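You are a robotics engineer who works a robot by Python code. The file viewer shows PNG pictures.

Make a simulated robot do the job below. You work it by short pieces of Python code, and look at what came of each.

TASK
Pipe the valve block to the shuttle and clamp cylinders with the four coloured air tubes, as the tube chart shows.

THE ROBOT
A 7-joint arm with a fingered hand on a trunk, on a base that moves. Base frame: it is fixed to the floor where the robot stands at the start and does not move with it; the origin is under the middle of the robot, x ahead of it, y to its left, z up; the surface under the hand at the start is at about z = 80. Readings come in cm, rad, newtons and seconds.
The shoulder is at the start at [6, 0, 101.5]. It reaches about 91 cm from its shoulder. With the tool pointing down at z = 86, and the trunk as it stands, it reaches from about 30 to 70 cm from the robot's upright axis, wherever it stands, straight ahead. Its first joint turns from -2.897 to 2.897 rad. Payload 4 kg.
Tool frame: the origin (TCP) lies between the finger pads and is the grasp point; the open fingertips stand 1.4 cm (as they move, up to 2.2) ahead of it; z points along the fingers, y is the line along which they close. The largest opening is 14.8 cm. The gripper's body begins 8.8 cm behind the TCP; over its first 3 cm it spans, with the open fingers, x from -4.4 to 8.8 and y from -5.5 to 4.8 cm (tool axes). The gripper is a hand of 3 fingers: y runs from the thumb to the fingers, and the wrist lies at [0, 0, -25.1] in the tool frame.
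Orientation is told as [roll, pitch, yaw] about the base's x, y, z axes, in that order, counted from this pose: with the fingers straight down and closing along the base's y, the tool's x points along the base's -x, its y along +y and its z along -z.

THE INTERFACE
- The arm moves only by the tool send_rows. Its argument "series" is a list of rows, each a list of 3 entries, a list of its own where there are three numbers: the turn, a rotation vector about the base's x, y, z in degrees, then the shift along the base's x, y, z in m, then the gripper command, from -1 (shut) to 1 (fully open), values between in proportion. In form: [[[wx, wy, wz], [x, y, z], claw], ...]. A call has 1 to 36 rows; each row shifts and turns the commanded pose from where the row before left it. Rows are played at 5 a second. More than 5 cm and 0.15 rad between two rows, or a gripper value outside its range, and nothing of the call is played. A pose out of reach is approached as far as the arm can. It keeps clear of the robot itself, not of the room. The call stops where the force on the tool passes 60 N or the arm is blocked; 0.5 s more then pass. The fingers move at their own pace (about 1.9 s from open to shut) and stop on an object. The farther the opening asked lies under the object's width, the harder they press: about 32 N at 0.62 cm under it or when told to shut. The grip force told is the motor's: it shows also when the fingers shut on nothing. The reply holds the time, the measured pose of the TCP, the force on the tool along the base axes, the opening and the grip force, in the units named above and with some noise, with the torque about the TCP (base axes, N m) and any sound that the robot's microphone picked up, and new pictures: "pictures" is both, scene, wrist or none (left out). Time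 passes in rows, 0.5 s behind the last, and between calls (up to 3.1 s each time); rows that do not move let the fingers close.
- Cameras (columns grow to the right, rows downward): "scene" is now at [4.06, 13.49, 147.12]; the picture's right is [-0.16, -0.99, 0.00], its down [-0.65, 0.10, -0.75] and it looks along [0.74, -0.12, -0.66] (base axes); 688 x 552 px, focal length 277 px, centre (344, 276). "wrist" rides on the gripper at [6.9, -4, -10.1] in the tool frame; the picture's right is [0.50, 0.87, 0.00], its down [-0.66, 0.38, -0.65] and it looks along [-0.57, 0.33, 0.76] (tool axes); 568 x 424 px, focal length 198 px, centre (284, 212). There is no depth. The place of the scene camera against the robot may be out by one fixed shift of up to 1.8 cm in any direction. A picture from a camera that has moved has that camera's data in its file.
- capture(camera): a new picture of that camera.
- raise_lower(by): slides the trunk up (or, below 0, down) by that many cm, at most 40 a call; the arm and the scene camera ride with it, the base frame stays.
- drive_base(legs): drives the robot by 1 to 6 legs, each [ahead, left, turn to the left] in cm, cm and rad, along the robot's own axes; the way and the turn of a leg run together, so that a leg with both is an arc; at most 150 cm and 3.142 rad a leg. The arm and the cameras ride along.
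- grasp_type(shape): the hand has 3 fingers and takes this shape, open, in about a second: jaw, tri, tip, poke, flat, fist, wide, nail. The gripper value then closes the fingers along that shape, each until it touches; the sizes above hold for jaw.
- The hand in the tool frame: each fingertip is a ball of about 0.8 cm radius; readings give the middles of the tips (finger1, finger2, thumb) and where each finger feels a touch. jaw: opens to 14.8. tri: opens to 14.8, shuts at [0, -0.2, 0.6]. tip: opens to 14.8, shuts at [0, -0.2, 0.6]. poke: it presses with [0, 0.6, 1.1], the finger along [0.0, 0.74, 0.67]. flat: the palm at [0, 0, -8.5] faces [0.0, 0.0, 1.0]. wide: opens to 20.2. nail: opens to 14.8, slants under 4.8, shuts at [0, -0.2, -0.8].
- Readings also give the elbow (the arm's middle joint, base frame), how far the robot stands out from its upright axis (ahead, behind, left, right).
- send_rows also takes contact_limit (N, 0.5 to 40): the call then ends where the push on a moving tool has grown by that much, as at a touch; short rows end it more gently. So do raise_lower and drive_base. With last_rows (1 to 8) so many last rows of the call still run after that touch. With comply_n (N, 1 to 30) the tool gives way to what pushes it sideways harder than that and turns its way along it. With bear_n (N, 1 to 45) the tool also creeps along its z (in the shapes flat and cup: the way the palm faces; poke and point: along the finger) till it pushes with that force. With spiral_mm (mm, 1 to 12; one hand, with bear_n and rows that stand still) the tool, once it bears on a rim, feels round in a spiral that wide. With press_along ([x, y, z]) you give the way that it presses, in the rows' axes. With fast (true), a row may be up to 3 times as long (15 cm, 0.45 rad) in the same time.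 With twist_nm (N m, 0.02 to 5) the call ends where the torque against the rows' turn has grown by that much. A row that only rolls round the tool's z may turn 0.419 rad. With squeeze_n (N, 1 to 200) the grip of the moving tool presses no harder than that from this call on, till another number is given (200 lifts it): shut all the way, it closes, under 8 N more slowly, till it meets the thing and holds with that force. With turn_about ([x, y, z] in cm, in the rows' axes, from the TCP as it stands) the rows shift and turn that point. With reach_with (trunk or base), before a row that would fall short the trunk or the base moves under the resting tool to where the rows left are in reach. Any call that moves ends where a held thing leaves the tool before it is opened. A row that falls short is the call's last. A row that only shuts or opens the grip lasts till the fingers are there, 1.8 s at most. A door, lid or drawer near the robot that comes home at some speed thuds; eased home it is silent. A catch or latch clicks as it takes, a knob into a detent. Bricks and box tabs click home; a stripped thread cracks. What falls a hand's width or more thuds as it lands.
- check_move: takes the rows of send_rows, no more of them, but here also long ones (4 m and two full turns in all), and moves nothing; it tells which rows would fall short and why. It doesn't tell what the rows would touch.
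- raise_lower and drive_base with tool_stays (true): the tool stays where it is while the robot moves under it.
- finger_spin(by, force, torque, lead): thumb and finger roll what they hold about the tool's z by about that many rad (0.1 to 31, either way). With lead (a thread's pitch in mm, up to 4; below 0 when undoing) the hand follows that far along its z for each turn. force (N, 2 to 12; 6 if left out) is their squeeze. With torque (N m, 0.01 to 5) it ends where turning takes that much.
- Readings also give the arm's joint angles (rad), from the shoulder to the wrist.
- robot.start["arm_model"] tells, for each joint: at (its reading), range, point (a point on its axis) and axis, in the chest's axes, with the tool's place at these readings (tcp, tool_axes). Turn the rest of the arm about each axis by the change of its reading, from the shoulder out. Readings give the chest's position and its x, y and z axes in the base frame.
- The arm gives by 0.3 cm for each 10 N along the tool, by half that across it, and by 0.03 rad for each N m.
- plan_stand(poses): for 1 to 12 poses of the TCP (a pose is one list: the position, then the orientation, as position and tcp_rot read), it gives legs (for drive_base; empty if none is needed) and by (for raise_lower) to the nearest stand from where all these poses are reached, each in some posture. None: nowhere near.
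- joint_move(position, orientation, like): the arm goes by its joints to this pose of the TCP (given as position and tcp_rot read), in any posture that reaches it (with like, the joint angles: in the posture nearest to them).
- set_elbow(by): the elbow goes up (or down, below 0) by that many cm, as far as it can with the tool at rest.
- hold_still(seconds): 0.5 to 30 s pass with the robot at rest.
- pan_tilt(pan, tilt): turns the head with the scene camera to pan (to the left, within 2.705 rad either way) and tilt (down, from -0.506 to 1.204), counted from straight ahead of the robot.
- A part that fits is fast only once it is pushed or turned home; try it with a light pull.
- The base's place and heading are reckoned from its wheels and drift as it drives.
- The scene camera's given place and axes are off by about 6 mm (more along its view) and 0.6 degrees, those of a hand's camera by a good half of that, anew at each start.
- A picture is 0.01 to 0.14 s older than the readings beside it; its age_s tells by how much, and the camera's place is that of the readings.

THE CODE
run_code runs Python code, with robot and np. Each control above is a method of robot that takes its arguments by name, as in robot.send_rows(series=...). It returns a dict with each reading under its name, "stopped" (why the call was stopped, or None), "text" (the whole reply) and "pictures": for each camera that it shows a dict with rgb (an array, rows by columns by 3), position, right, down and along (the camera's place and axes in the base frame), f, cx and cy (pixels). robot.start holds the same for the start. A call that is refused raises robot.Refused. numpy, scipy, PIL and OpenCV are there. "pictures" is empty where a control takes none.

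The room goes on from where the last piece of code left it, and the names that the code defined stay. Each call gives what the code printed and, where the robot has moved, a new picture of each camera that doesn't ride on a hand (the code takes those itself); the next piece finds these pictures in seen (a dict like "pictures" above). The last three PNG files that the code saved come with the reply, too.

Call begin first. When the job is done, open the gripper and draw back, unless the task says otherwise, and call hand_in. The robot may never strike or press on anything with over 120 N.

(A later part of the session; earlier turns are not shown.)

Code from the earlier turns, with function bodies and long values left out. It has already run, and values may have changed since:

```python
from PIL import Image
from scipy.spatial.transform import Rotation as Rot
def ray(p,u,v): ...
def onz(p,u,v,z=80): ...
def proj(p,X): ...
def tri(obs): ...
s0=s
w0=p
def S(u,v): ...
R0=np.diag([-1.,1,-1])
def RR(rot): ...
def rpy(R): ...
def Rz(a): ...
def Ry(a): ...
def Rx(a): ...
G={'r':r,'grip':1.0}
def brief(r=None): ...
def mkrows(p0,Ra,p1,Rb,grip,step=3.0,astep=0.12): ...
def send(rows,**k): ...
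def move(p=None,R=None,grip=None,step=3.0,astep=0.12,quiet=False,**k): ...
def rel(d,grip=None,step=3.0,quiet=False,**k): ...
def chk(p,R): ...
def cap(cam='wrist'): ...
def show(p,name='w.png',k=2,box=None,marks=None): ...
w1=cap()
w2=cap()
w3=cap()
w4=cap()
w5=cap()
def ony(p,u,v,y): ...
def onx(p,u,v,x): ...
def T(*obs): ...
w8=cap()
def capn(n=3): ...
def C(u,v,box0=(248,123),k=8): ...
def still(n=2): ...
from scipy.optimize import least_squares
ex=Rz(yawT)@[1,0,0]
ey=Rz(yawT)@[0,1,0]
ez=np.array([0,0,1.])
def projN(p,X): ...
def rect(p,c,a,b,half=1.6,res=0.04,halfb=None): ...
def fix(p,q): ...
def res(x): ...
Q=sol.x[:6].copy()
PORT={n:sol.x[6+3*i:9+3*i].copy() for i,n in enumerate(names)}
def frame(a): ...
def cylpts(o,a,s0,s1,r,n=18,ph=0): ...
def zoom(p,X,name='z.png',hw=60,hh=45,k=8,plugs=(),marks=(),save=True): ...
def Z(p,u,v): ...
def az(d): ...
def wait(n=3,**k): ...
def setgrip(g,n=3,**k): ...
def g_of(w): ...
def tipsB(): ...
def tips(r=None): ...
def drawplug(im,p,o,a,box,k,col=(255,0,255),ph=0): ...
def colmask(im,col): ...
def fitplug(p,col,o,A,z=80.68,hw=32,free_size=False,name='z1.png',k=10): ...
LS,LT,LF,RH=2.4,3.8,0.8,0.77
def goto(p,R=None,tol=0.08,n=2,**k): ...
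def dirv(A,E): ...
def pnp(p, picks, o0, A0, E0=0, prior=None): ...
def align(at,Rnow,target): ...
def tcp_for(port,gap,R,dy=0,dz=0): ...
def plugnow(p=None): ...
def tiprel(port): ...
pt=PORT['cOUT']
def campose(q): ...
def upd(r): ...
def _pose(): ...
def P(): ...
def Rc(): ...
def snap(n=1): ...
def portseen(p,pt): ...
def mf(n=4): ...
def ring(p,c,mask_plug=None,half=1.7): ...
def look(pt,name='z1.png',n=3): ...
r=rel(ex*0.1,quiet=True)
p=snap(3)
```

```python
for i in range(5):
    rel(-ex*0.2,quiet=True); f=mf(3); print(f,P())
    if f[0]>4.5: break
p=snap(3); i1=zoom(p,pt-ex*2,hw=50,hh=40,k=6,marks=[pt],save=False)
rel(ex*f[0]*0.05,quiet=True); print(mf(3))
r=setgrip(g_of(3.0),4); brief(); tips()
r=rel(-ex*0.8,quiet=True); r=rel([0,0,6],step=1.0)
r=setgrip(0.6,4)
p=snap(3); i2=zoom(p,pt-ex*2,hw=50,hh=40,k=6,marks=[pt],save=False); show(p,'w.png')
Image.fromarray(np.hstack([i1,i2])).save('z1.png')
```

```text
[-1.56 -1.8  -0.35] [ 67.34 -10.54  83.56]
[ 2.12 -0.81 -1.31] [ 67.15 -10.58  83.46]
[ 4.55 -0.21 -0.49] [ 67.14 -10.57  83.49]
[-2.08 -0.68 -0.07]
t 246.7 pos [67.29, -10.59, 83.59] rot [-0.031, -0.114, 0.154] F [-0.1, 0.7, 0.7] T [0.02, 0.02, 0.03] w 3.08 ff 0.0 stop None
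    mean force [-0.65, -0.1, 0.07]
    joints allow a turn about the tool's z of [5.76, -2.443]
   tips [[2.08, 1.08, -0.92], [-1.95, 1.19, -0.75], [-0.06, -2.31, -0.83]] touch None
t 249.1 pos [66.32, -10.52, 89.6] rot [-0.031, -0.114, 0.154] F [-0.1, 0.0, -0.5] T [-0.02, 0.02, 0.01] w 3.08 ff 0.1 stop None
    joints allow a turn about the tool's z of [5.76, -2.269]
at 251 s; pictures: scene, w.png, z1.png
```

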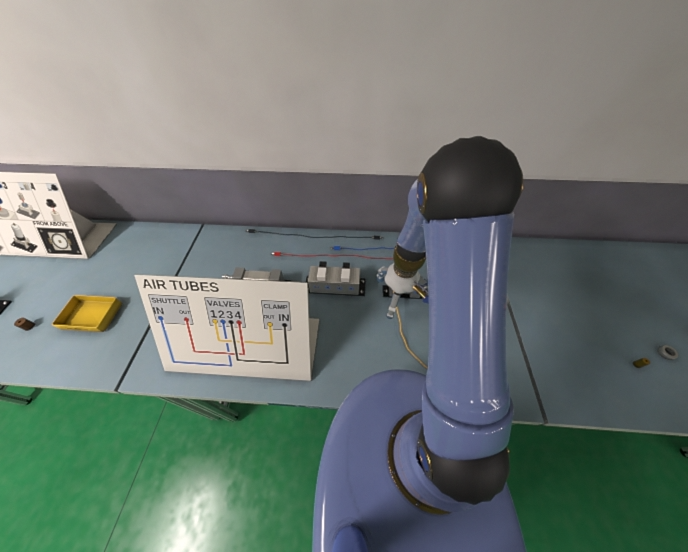

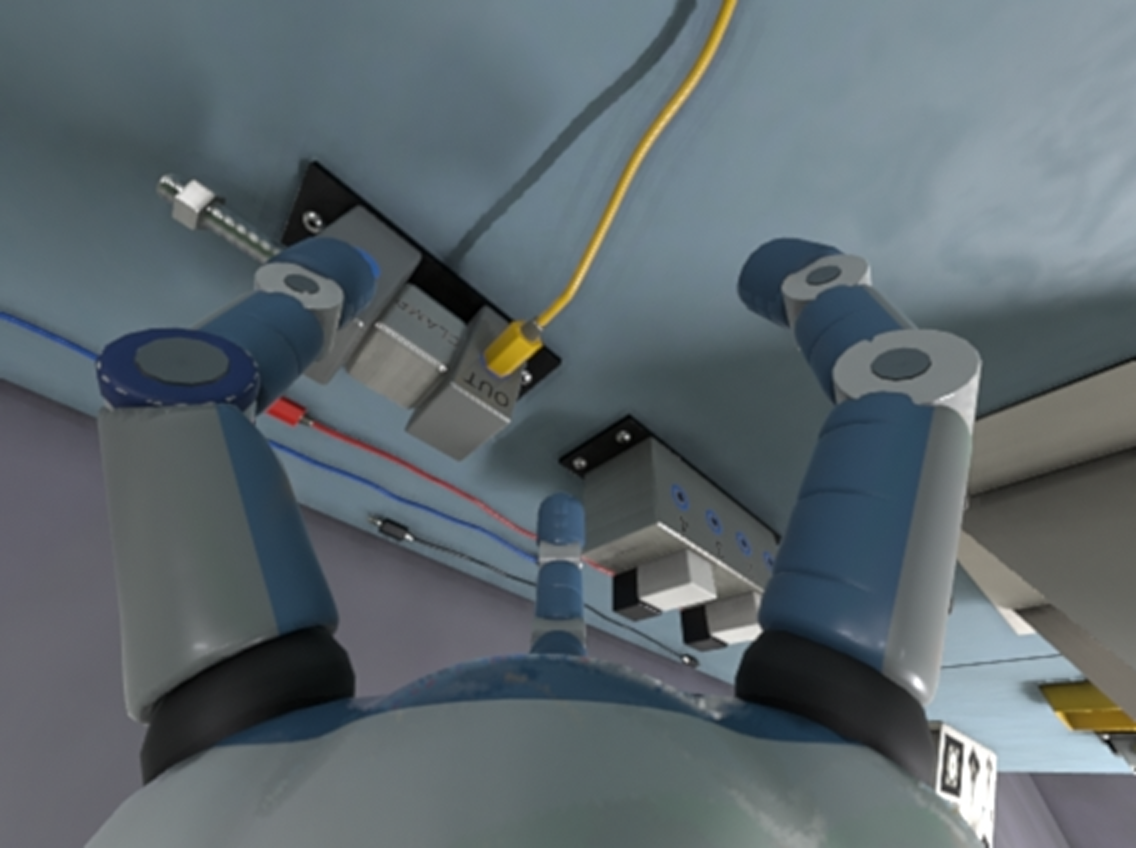

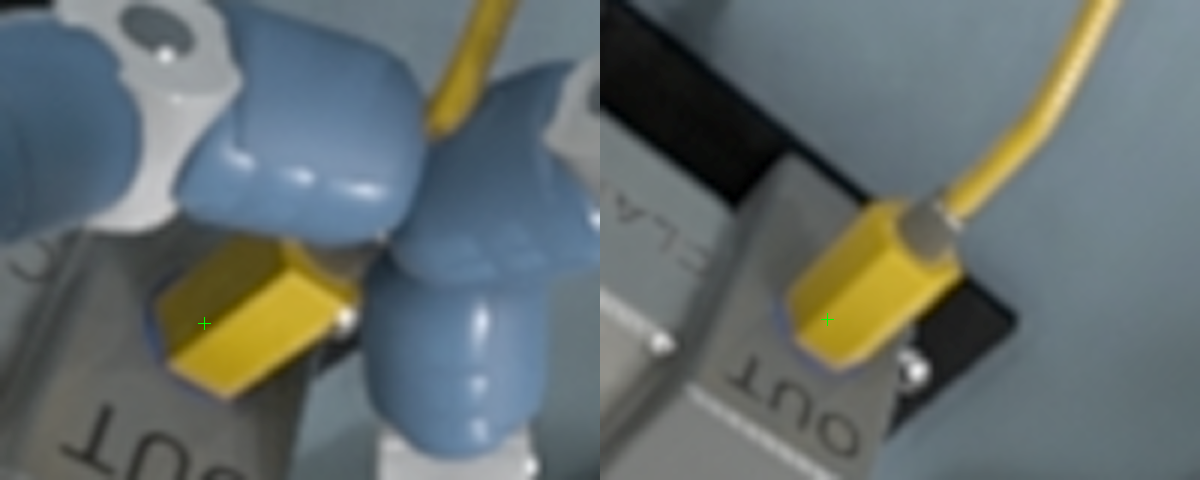

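```python
move([62,-20,100],Rz(-34)@R0,grip=1.0,quiet=True)
move([64,-34,100],Rz(-60)@R0,quiet=True); wait(2)
p=snap(); show(p,'w.png')
```

```text
at 255 s; pictures: scene, w.png
```

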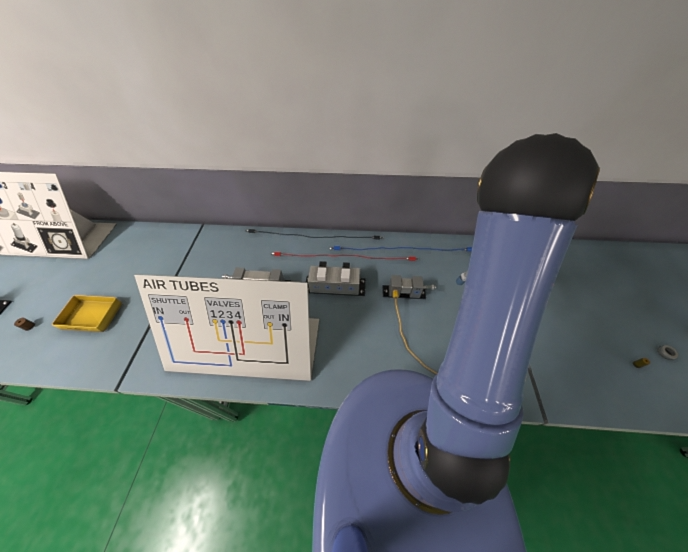

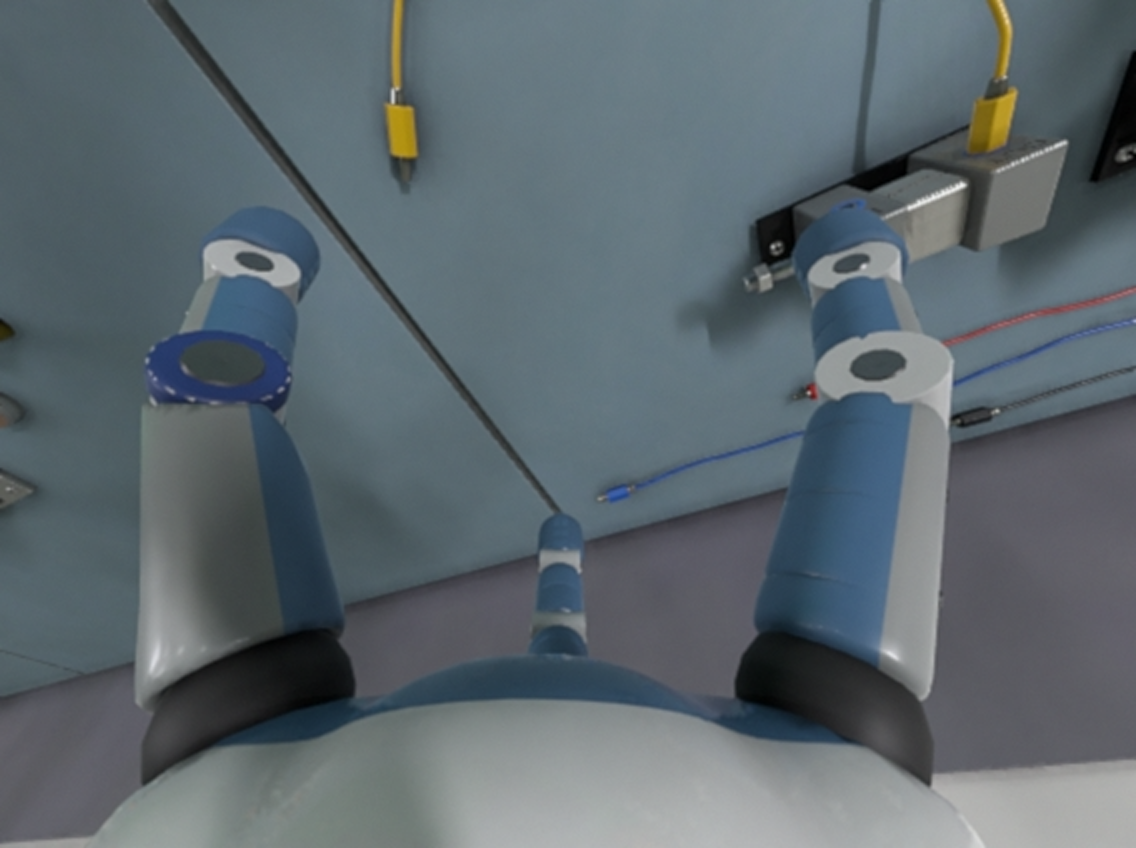

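```python
def guess(p,rear,tip,k=2):
    a_=onz(p,rear[0]/k,rear[1]/k,80.68); b_=onz(p,tip[0]/k,tip[1]/k,80.68); d=b_-a_
    return a_,np.degrees(np.arctan2(d[1],d[0]))
def gripR(A,psi,side=1):   # side 1: finger2 ahead on the left; -1: finger2 ahead on the right
    return Rz(A+side*(60-psi)-30)@R0
def turn_to(p,yaw,grip=None,tilt=np.eye(3),step=3.0,astep=0.12):
    # yaw in degrees, unwrapped
    while abs(yaw-G['yaw'])>120:
        f=120/abs(yaw-G['yaw']); y=G['yaw']+f*(yaw-G['yaw'])
        move(P()+f*(np.array(p)-P()),Rz(y)@R0,grip=grip,quiet=True,step=step,astep=astep); G['yaw']=y
    r=move(p,tilt@Rz(yaw)@R0,grip=grip,quiet=True,step=step,astep=astep); G['yaw']=yaw; return r
G['yaw']=-60
o,A_=guess(p,(400,103),(403,180)); print(o,A_)
def hover(o,A,psi=12,side=1,z=85,back=1.2,delta=0.6,w=4.4):
    a=az(A); l=frame(a)[1]; t=o-a*back+l*delta*side; t[2]=z
    yaw=A+side*(60-psi)-30
    if z<90 and np.linalg.norm((t-P())[:2])>3: turn_to([t[0],t[1],max(P()[2],z+3)],yaw,grip=g_of(w))
    turn_to(t,yaw,grip=g_of(w)); wait(2); return t
hover(o,A_,w=7)
p=snap(2); o,A_=fitplug(p,'y',o,A_); show(p,'w.png')
```

```text
[ 53.54 -38.63  80.68] -42.058358206543346
plug rear [ 53.55 -38.78  80.68] az -37.1 roll 0.06 [] cost 25.1
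at 259 s; pictures: scene, z1.png, w.png
```

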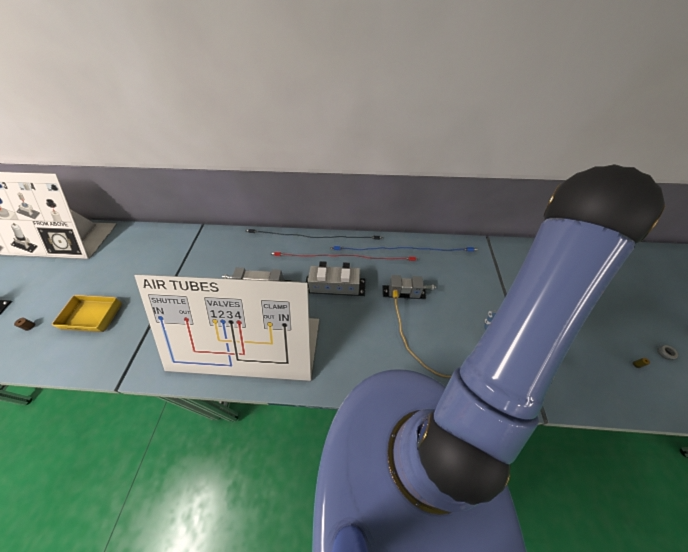

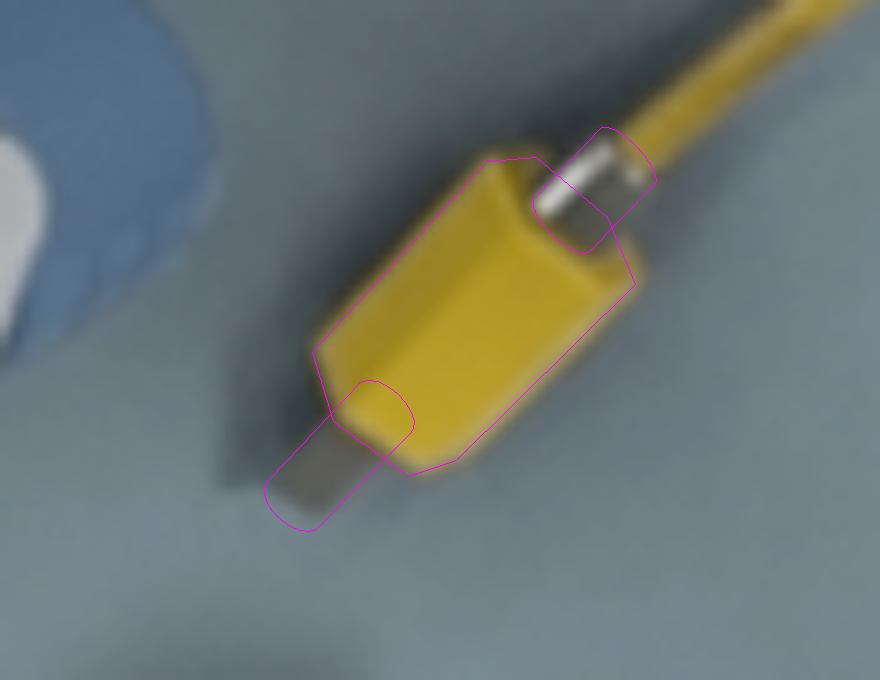

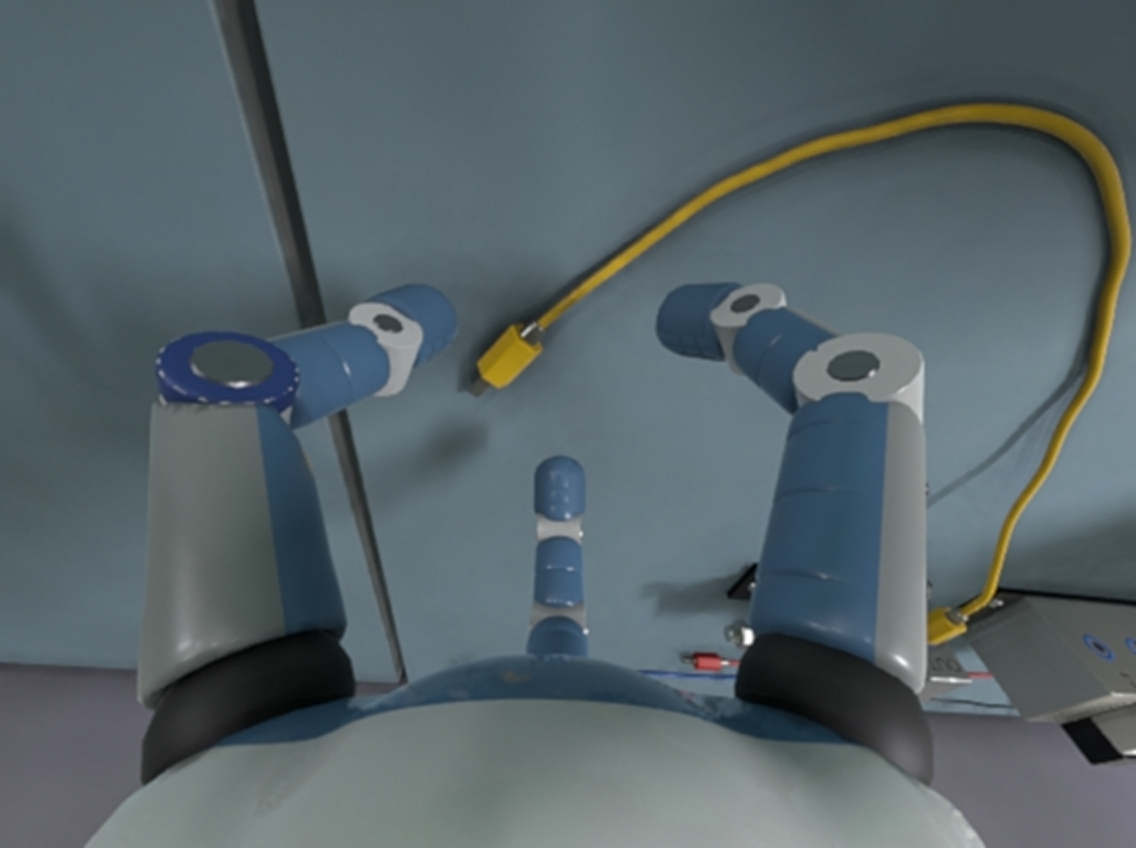

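```python
def grab(o,A,psi=12,side=1,back=1.2,delta=0.6,w=4.0,sq=5,lift=4):
    t=hover(o,A,psi,side,z=82,back=back,delta=delta,w=w)
    goto(t,tol=0.15,n=1)
    r=rel([0,0,-2.5],step=0.15,contact_limit=2.5,quiet=True); print('down at',P())
    p=snap(); i1=zoom(p,P(),hw=70,hh=55,k=4,save=False)
    r=setgrip(-1,8,squeeze_n=sq,bear_n=3); wait(4); brief(); tips()
    p=snap(); i2=zoom(p,P(),hw=70,hh=55,k=4,save=False)
    Image.fromarray(np.hstack([i1,i2])).save('z1.png')
    if lift:
        r=rel([0,0,lift],step=0.8,quiet=True); wait(3); brief(); tips()
        return inhand()
def inhand(name='z2.png'):
    p=snap(4); _=zoom(p,P()+Rc()@np.array([-1.2,-0.8*G.get('side',1),0]),name,hw=45,hh=35,k=12); return p
A_=-39
p=grab(o,A_)
```

```text
t 264.8 pos [53.06, -37.69, 79.95] rot [-0.006, 0.002, -0.37] F [-0.2, 0.1, 1.2] T [-0.01, 0.01, 0.01] w 3.88 ff 0.1 stop stopped in row 16: the force on the tool changed by as much as was asked; the commanded pose now lies on the row's line, as far along as the tool got
    touch [None, [-1.76, 1.47, 0.03], None]
    joints allow a turn about the tool's z of [6.109, -2.094]
    stopped in row 16 the force on the tool changed by as much as was asked; the commanded pose now lies on the row's line, as far along as the tool got
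down at [ 53.12 -37.54  79.85]
t 268.4 pos [53.1, -37.55, 80.0] rot [-0.006, 0.002, -0.37] F [-0.1, -0.1, 2.2] T [-0.03, -0.03, 0.02] w 0.15 ff 3.6 stop None
    mean force [-0.13, -0.02, 1.73]
    touch [[0.29, 0.53, -0.19], [-0.49, 0.01, -0.6], [-0.35, -0.79, -0.15]]
    joints allow a turn about the tool's z of [6.109, -2.094]
   tips [[0.69, 0.51, -0.8], [-0.58, 0.45, -0.92], [-0.03, -1.06, -0.76]] touch [[0.29, 0.53, -0.19], [-0.49, 0.01, -0.6], [-0.35, -0.79, -0.15]]
t 270.4 pos [52.98, -37.56, 83.87] rot [-0.006, 0.003, -0.37] F [-0.1, 1.0, -0.6] T [0.01, -0.01, 0.02] w 0.1 ff 3.1 stop None
    mean force [-0.04, 0.07, -0.35]
    touch [None, [-0.54, -0.05, -0.57], None]
    joints allow a turn about the tool's z of [5.934, -2.094]
   tips [[0.69, 0.51, -0.8], [-0.52, 0.51, -0.77], [-0.03, -1.06, -0.76]] touch [None, [-0.54, -0.05, -0.57], None]
at 270 s; pictures: scene, z1.png, z2.png
```

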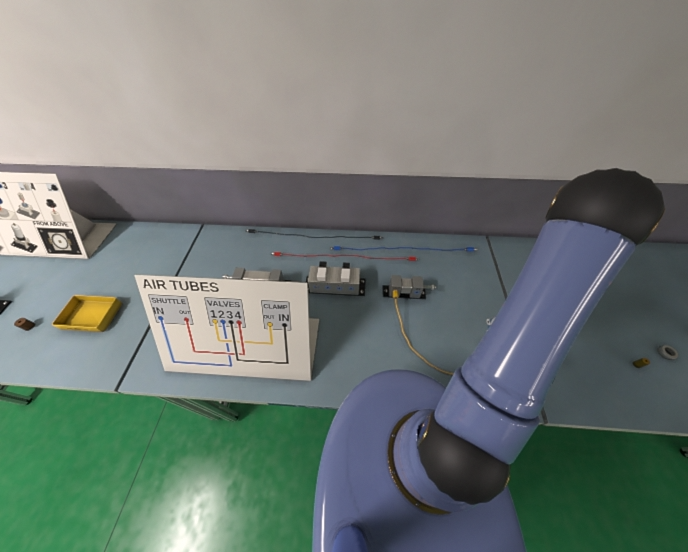

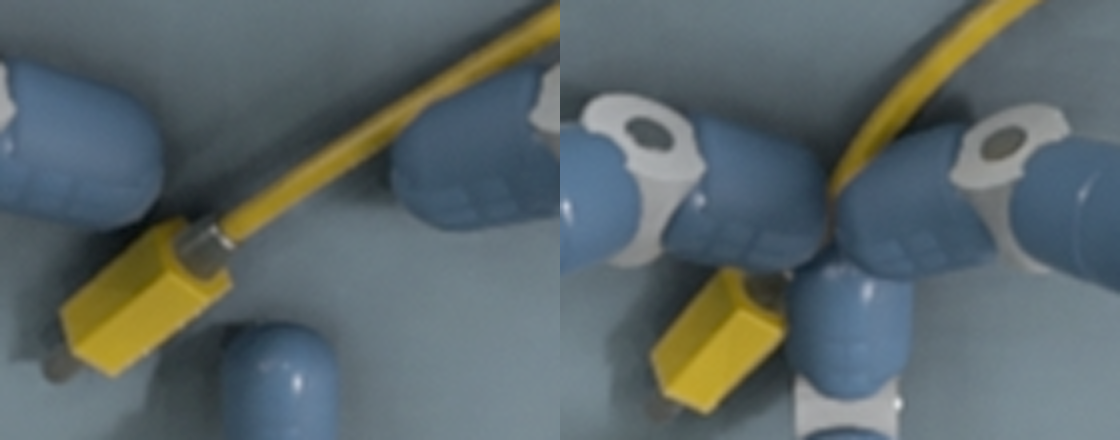

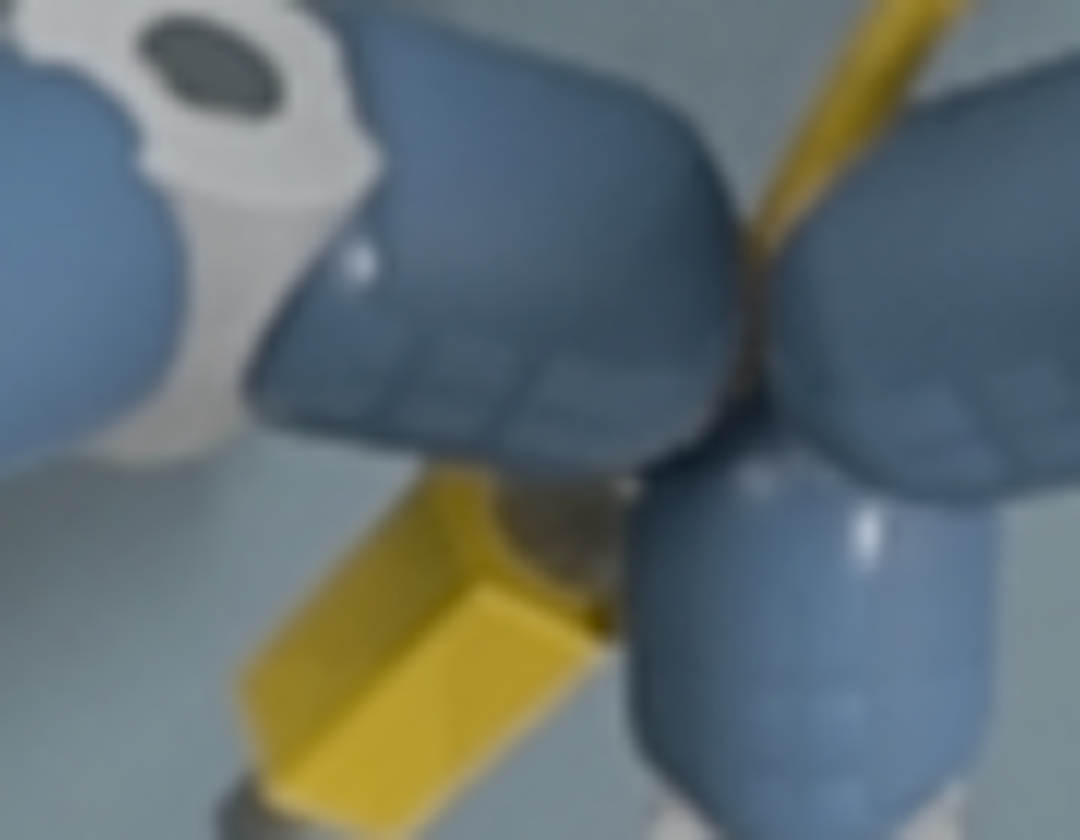

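```python
pk=[(LS,0,236,688),(LS,1,263,795),(LS,2,390,850),(0,1,482,585),(0,2,610,642)]
o,a,ph,ot,at=pnp(p,pk,P()+az(A_),A_+15,-10)
H={'ot':ot,'at':at,'ph':ph}
_=zoom(p,o+a*1.3,'z1.png',hw=45,hh=35,k=12,plugs=[(o,a,ph)])
print('tool az',np.degrees(np.arctan2(at[1],at[0])),'tau',np.degrees(np.arcsin(at[2])))
```

```text
rear [ 54.27 -38.55  84.32] az -28.3 el -5.7 rms 0.28 sd [0.24 0.03 0.24 0.86 1.23]
 in tool: rear [-1.52 -0.56 -0.34] axis [-0.99 -0.12  0.1 ] tip [-5.27 -1.02  0.02]
tool az -172.95263389623005 tau 5.507612637591733
at 270 s; pictures: z1.png
```

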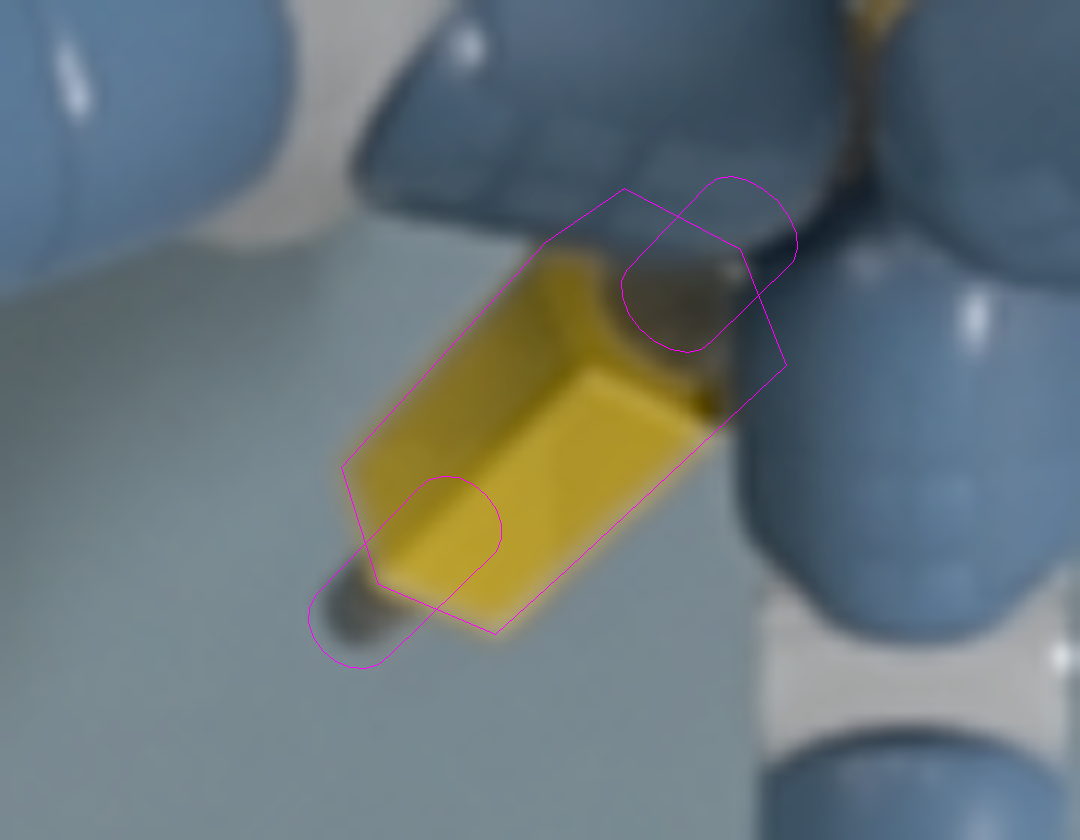

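```python
# finger joints in the tool frame (nail, shut), from the last picture
def toolray(p,u,v):
    o_,d=ray(p,u,v); return p['R'].T@(o_-p['tcp']),p['R'].T@d
show(p,'w.png'); pN=p
turn_to([55,-30,100],-90,step=1.5,astep=0.1)
turn_to([57,-18,110],-170,step=1.5,astep=0.1)
s1=cap('scene')
turn_to([57,-4,104],-245,step=1.5,astep=0.1); brief(); tips(); print(G['r']['joint angles'])
turn_to([57,0,90],-258,step=1.5,astep=0.1); brief(); tips(); print(G['r']['joint angles'])
p=snap(); show(p,'w2.png')
```

```text
t 280.1 pos [57.13, -3.79, 104.06] rot [0.0, -0.001, 2.016] F [-0.2, 0.9, 0.6] T [-0.02, 0.01, 0.03] w 0.06 ff 2.9 stop None
    touch [None, [-0.62, -0.03, -0.63], None]
    joints allow a turn about the tool's z of [1.222, -5.76]
   tips [[0.66, 0.38, -0.74], [-0.52, 0.51, -0.77], [-0.03, -1.06, -0.76]] touch [None, [-0.62, -0.03, -0.63], None]
[-1.466, 0.932, -1.723, 2.236, 0.969, 1.295, 1.958]
t 283.4 pos [56.88, -0.03, 90.15] rot [0.001, -0.002, 1.784] F [0.9, -0.6, -0.6] T [-0.01, 0.03, 0.0] w 0.06 ff 3.1 stop None
    touch [None, [-0.46, 0.1, -0.67], None]
    joints allow a turn about the tool's z of [0.873, -6.283]
   tips [[0.66, 0.38, -0.74], [-0.52, 0.51, -0.77], [-0.03, -1.06, -0.76]] touch [None, [-0.46, 0.1, -0.67], None]
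[-1.4, 1.134, -1.335, 2.311, 1.379, 1.115, 2.11]
at 283 s; pictures: scene, w.png, w2.png
```

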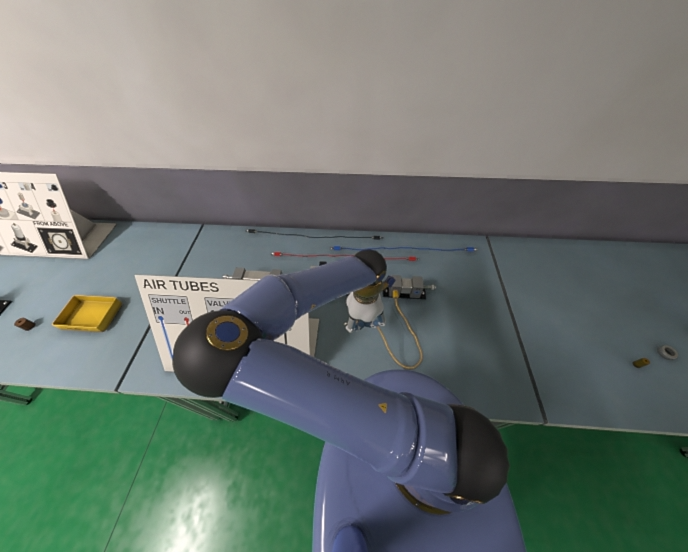

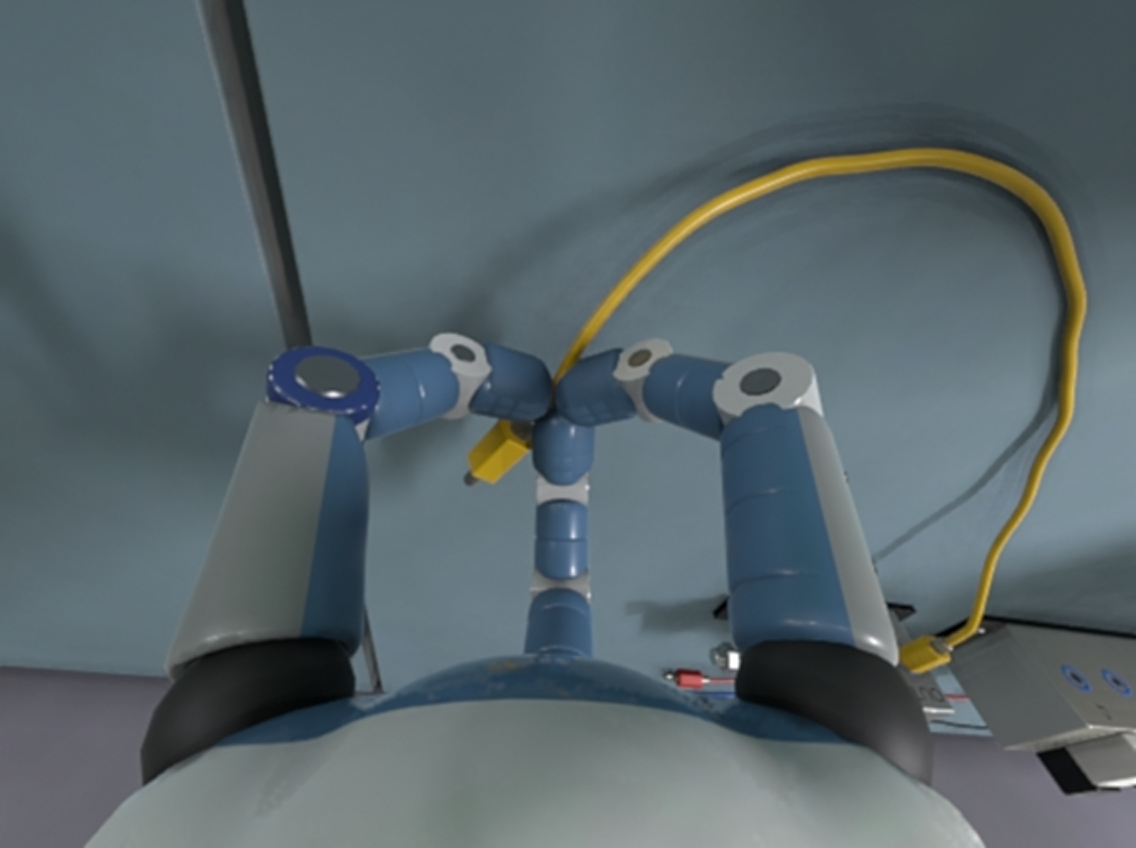

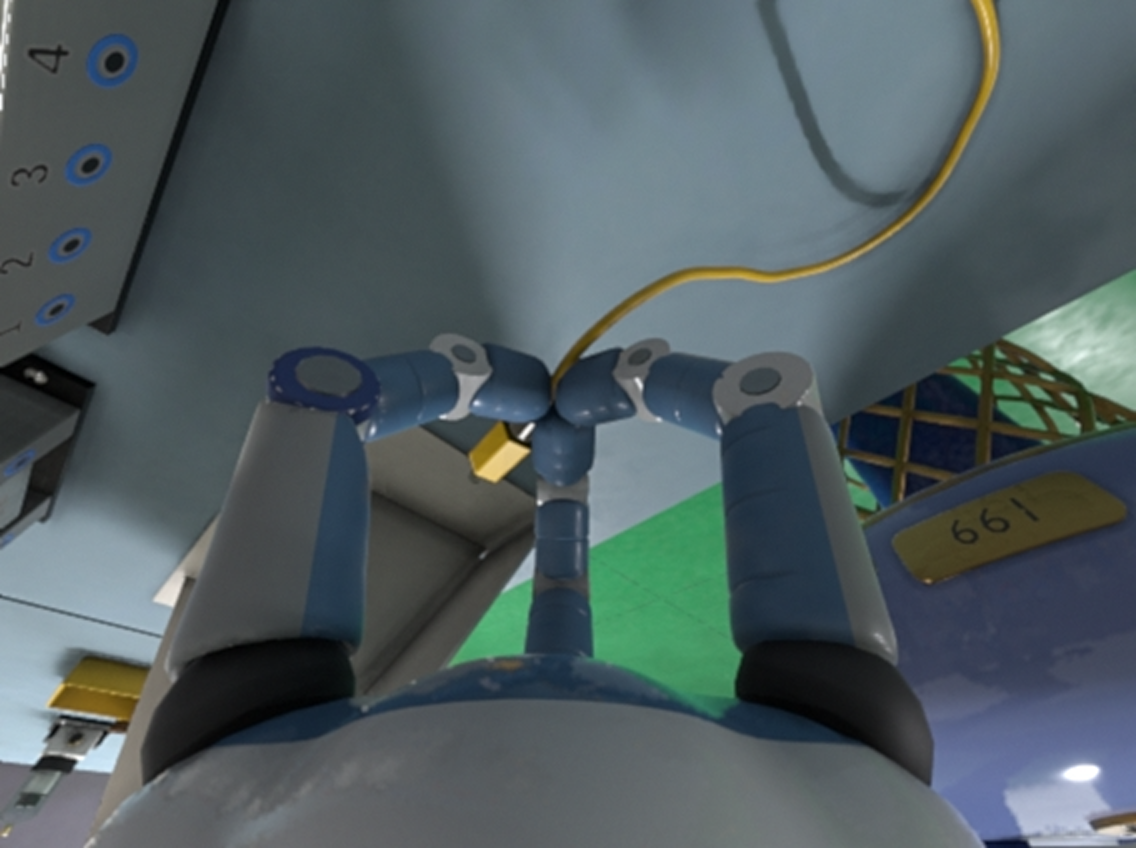

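```python
AM=robot.start['arm_model']
def fk(q,r=None):
    r=r or G['r']; Rm=np.eye(3); t=np.zeros(3); pts=[]; axs=[]
    for i in range(7):
        pnt=Rm@np.array(AM['point'][i])+t; ax=Rm@np.array(AM['axis'][i]); ax/=np.linalg.norm(ax)
        pts.append(pnt); axs.append(ax)
        Ri=Rot.from_rotvec(ax*(q[i]-AM['at'][i])).as_matrix()
        Rm=Ri@Rm; t=Ri@(t-pnt)+pnt
    pts.append(Rm@np.array(AM['tcp'])+t)
    Cx=np.array(r['chest axes']).T; c=np.array(r['chest position'])
    return np.array([c+Cx@x for x in pts]),Cx@Rm@np.array(AM['tool_axes']).T
pts,Rt=fk(G['r']['joint angles']); print(pts,G['r']['elbow'],P())
# chart geometry from earlier wrist pictures
F=lambda q: fix(q,Q)
w0f,w1f,w2f,w3f,w4f,w5f,w8f=map(F,(w0,w1,w2,w3,w4,w5,w8))
print('top R',T((w0f,607,571),(s0,*[2*c for c in S(772,153)])))
print('bottom R',T((w0f,663,320),(w2f,1069,248),(w3f,1066,103)))
print('top L',T((w1f,1097,697),(s0,*[2*c for c in S(57,197)])))
print('plate back R',T((w1f,692,377),(w3f,747,376),(w4f,657,329),(w5f,643,251)), onz(w8f,997/2,187/2,80.3))
print('rib1 foot',onz(w4f,680/2,402/2,80.3),onz(w5f,648/2,350/2,80.3),'rib2 foot',onz(w4f,697/2,538/2,80.3),onz(w5f,623/2,508/2,80.3))
def ontab(p,u,v,yt):
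    o_,d=ray(p,u,v); X=o_+d*(yt-o_@ey)/(d@ey); return np.array([X@ex,X@ey,X[2]])
f1=onz(w5f,648/2,350/2,80.3); f2=onz(w5f,623/2,508/2,80.3); print(f1@ex,f1@ey,f2@ex,f2@ey)
print('rib1 edge',ontab(w5f,787/2,503/2,f1@ey),ontab(w4f,783/2,508/2,f1@ey))
print('rib2 top',ontab(w5f,706/2,678/2,f2@ey),'rib2 inner foot',ontab(w5f,752/2,510/2,f2@ey))
for n,(u,v),xs in [('distal',(462,354),0.8),('knuckle',(326,374),1.0)]:
    o_,d=toolray(pN,u/2,v/2); print(n,o_+d*(xs-o_[0])/d[0])
print({k:(round(v@ex,2),round(v@ey,2)) for k,v in PORT.items()})
```

```text
[[ 25.18 -10.9   99.16]
 [ 25.18 -10.9  115.35]
 [ 26.77  -1.89 119.61]
 [ 34.06  18.87 128.81]
 [ 43.23  14.3  124.86]
 [ 56.7   -0.12 115.14]
 [ 56.68  -0.12 108.14]
 [ 56.64  -0.12  90.08]] [34.2, 19.01, 128.94] [56.71 -0.1  90.09]
top R (array([ 56.85,  12.54, 107.17]), [[0.9, -2.7], [-0.1, -2.0]])
bottom R (array([44.05, 14.57, 80.36]), [[0.1, 0.2], [-0.2, -0.0], [0.1, -0.6]])
top L (array([ 61.11,  54.14, 106.07]), [[-0.4, -4.2], [-0.7, -3.0]])
plate back R (array([63.09, 13.07, 80.34]), [[-0.6, -0.3], [-0.3, -0.0], [0.3, 0.6], [0.3, 0.4]]) [63.25 13.05 80.3 ]
rib1 foot [62.5  21.76 80.3 ] [62.25 22.18 80.3 ] rib2 foot [64.2  46.58 80.3 ] [64.43 46.3  80.3 ]
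60.55114369566001 26.468232578998812 61.03821998275229 50.684022191059455
rib1 edge [55.11 26.47 98.52] [56.42 26.47 94.1 ]
rib2 top [ 55.31  50.68 100.51] rib2 inner foot [43.86 50.68 80.9 ]
distal [ 0.8  -3.2  -1.33]
knuckle [ 1.   -5.25 -4.06]
{'cIN': (np.float64(71.45), np.float64(-13.42)), 'cOUT': (np.float64(71.49), np.float64(-6.58)), 'v4': (np.float64(71.67), np.float64(7.85)), 'v3': (np.float64(71.69), np.float64(11.7)), 'v2': (np.float64(71.69), np.float64(15.5)), 'v1': (np.float64(71.63), np.float64(19.15))}
at 283 s; pictures: none, as the robot has not moved
```

```python
from scipy.spatial import cKDTree
OFF=np.zeros(3)   # shift of the table in the odometry frame
def tb(x,y,z): return ex*x+ey*y+ez*z+OFF
def totab(X): X=np.array(X)-OFF; return np.stack([X@ex,X@ey,X[...,2]],-1)
def quad(a,b,c,d,h=0.4):
    a,b,c,d=map(np.array,(a,b,c,d)); n=int(max(np.linalg.norm(b-a),np.linalg.norm(c-d))/h)+2; m=int(max(np.linalg.norm(d-a),np.linalg.norm(c-b))/h)+2
    s_,t=np.meshgrid(np.linspace(0,1,n),np.linspace(0,1,m)); s_=s_[...,None]; t=t[...,None]
    return ((1-t)*((1-s_)*a+s_*b)+t*((1-s_)*d+s_*c)).reshape(-1,3)
def boxp(x0,x1,y0,y1,z0,z1,h=0.2):
    return np.vstack([quad((x0,y0,z1),(x1,y0,z1),(x1,y1,z1),(x0,y1,z1),h)]+[quad((x,y0,z0),(x,y1,z0),(x,y1,z1),(x,y0,z1),h) for x in (x0,x1)]+[quad((x0,y,z0),(x1,y,z0),(x1,y,z1),(x0,y,z1),h) for y in (y0,y1)])
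OB={}
OB['chart']=np.vstack([quad((42.9,17,80),(42.9,59.5,80),(56.3,59.5,107),(56.3,17,107))]+[quad((43.5,y,80),(61,y,80),(54.8,y,102),(54.2,y,102)) for y in (26.2,26.8,50.4,51)])
OB['valve']=np.vstack([boxp(71.68,77.7,5.2,21.8,80,86.8),boxp(72.3,79.5,8.2,11.3,86.8,89.3),boxp(72.3,79.5,15.7,18.8,86.8,89.3)])
OB['clamp']=np.vstack([boxp(71.47,75.2,-15.1,-11.75,80,86.75),boxp(71.47,75.2,-8.25,-4.9,80,86.75),boxp(72,74.8,-11.75,-8.25,82.5,85.6),boxp(72.8,74,-21,-15.1,83.4,84.6)])
OB['shuttle']=boxp(71.6,75.5,30.5,52,80,86.75)
OB['wall']=quad((102.6,-60,80),(102.6,80,80),(102.6,80,150),(102.6,-60,150),1.0)
KD={k:cKDTree(v) for k,v in OB.items()}
def seg(a,b,r0,r1,n): return [(a+(b-a)*t,r0+(r1-r0)*t) for t in np.linspace(0,1,n)]
def handsph(t,R,rho=1.0,nail=True):
    S_={}
    S_['palm']=[(t+R@np.array(c,float),r_) for c,r_ in [([0,0,-12.5],5.2),([0,0,-16],4.2),([0,0,-20],4.3),([0,0,-25.1],4.8)]]
    S_['cam']=[(t+R@np.array(c,float),r_) for c,r_ in [([7.5,-4.35,-11],2.3),([5,-2.9,-13],1.0)]]
    for n_,A in (('f1',30),('f2',150),('th',270)):
        e=az(A); pt_=lambda r_,z: t+R@(e*r_+ez*z)
        if nail: J=[(rho,-0.8),(rho+2.15,-1.35),(5.25+0.3*(rho-1),-4.06),(3.9,-9)]
        else: J=[(rho,0.55),(rho+1.4,-1.3),(5.25+0.3*(rho-1),-4.0),(3.9,-9)]
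        S_[n_]=seg(pt_(*J[0]),pt_(*J[1]),0.85,0.85,5)+seg(pt_(*J[1]),pt_(*J[2]),0.85,0.95,8)+seg(pt_(*J[2]),pt_(*J[3]),1.0,1.2,6)
    return S_
def armsph(q,r=None):
    pts,_=fk(q,r); return {'upper':seg(pts[1],pts[3],6.5,6.5,8),'fore':seg(pts[3],pts[4],7,5.8,4)+seg(pts[4],pts[5],5.8,4.5,8)}
def clear(S_,lim=4,pr=True):
    out={}
    for n_,sp in S_.items():
        c=totab(np.array([s_[0] for s_ in sp])); rr=np.array([s_[1] for s_ in sp])
        for k,kd in KD.items():
            d=(kd.query(c)[0]-rr).min()
            if d<lim: out[n_+'-'+k]=round(float(d),1)
    if pr: print('clear',out)
    return out
def ik(t,R,q0=None):
    q0=np.array(G['r']['joint angles'] if q0 is None else q0); rg=np.array(AM['range'])
    def f(q):
        pts,Rt=fk(q); return np.r_[pts[-1]-t,20*Rot.from_matrix(Rt@R.T).as_rotvec(),0.3*(q-q0)]
    s_=least_squares(f,np.clip(q0,rg[:,0]+1e-3,rg[:,1]-1e-3),bounds=(rg[:,0],rg[:,1])); return s_.x,np.linalg.norm(s_.fun[:6])
def test(t,R,rho=1.0,q0=None,lim=4):
    q,e=ik(np.array(t,float),R,q0); print('ik err %.2f'%e,q,'elbow',fk(q)[0][3],end=' ')
    return clear({**handsph(np.array(t,float),R,rho),**armsph(q)},lim)
def now(rho=1.0,lim=5): return clear({**handsph(P(),Rc(),rho),**armsph(G['r']['joint angles'])},lim)
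now(lim=10); test([57,-1,80.2],Rc(),lim=10); test([58,-4,80.2],Rc(),lim=10)
```

```text
clear {'palm-chart': 8.1, 'f2-chart': 8.8, 'fore-chart': 10.0}
ik err 0.00 [-1.27  1.33 -1.09  2.26  1.68  1.05  1.97] elbow [ 38.1   19.76 121.65] clear {'palm-chart': 9.3, 'cam-clamp': 7.2, 'th-valve': 8.7, 'fore-chart': 4.2}
ik err 0.00 [-1.19  1.35 -1.11  2.25  1.69  1.07  1.89] elbow [ 40.79  18.59 121.1 ] clear {'cam-clamp': 6.0, 'th-valve': 8.3, 'th-clamp': 9.5, 'fore-chart': 4.4}
at 283 s; pictures: none, as the robot has not moved
```

```python
r=upd(robot.set_elbow(by=10)); brief(); print(r['joint angles'],r['elbow']); now(lim=12)
for z in (86,83):
    move([58,-3,z],step=1.0,quiet=True); print(G['r']['joint angles'],G['r']['elbow']); now(lim=10)
```

```text
t 284.6 pos [56.87, 0.0, 90.18] rot [-0.001, -0.002, 1.784] F [0.4, -0.4, -0.6] T [-0.02, 0.07, 0.02] w 0.06 ff 2.9 stop None
    touch [None, [-0.42, 0.07, -0.61], None]
[-1.225, 0.77, -1.044, 2.311, 1.117, 0.735, 2.271] [36.76, 11.11, 138.22]
clear {'palm-chart': 8.1, 'f2-chart': 8.8, 'th-valve': 11.1, 'fore-chart': 11.2}
[-1.03, 0.859, -0.906, 2.288, 1.269, 0.675, 2.066] [41.95, 10.79, 135.74]
clear {'th-valve': 8.6}
[-0.979, 0.916, -0.827, 2.267, 1.361, 0.641, 2.004] [43.5, 10.83, 133.92]
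clear {'cam-clamp': 8.0, 'th-valve': 7.8, 'fore-chart': 9.7}
at 287 s; pictures: scene
```

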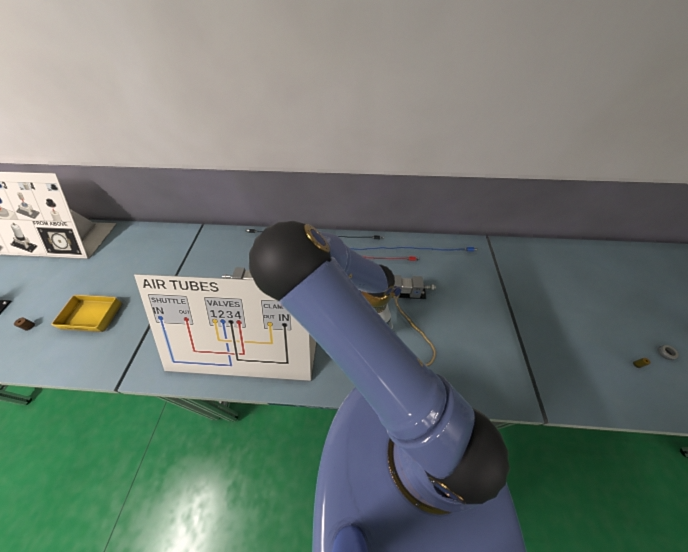

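```python
turn_to([58.5,-2,82],-278,step=1.0); print(G['r']['joint angles'],G['r']['elbow']); now(lim=10)
r=rel([0,0,-2.2],step=0.2,contact_limit=2,quiet=True)
setgrip(g_of(4.2),4); rel([0,0,3],step=1.0,quiet=True)
oo,aa=plugnow(); A_=np.degrees(np.arctan2(aa[1],aa[0]))
move([58.5,-4,92],quiet=True); 
for y in (-190,-100,-10,60):
    turn_to([59,-6,92],y,grip=g_of(7)); print(y,G['r']['joint angles'],G['r']['elbow'],end=' '); now(lim=8)
p=snap(2); show(p,'w.png'); o,A_=fitplug(p,'y',oo,A_)
```

```text
[-0.993, 0.962, -0.812, 2.244, 1.414, 0.642, 2.353] [43.61, 12.2, 132.68]
clear {'cam-clamp': 8.8, 'th-valve': 7.7, 'th-clamp': 9.3, 'fore-chart': 8.2}
t 290.9 pos [58.55, -1.98, 80.09] rot [-0.004, 0.001, 1.433] F [0.0, -0.3, 1.1] T [0.0, 0.0, 0.0] w 0.06 ff 2.5 stop stopped in row 11: the force on the tool changed by as much as was asked; the commanded pose now lies on the row's line, as far along as the tool got
    touch [None, [-0.51, 0.06, -0.58], [-0.09, -0.71, 0.01]]
    joints allow a turn about the tool's z of [0.698, -6.283]
    stopped in row 11 the force on the tool changed by as much as was asked; the commanded pose now lies on the row's line, as far along as the tool got
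-190 [-0.852, 0.559, -0.805, 2.278, 0.759, 0.588, 1.204] [40.48, 2.27, 142.49] clear {}
-100 [-0.525, 0.457, -0.424, 2.283, 0.403, 0.473, -0.056] [41.43, -3.16, 144.21] clear {}
-10 [-0.178, 0.415, -0.033, 2.281, 0.023, 0.449, -1.271] [42.01, -8.24, 144.7] clear {}
60 [0.117, 0.433, 0.297, 2.279, -0.284, 0.464, -2.213] [42.69, -11.81, 144.26] clear {}
plug rear [59.   -2.12 80.68] az 48.7 roll -0.03 [] cost 11.2
at 306 s; pictures: scene, w.png, z1.png
```

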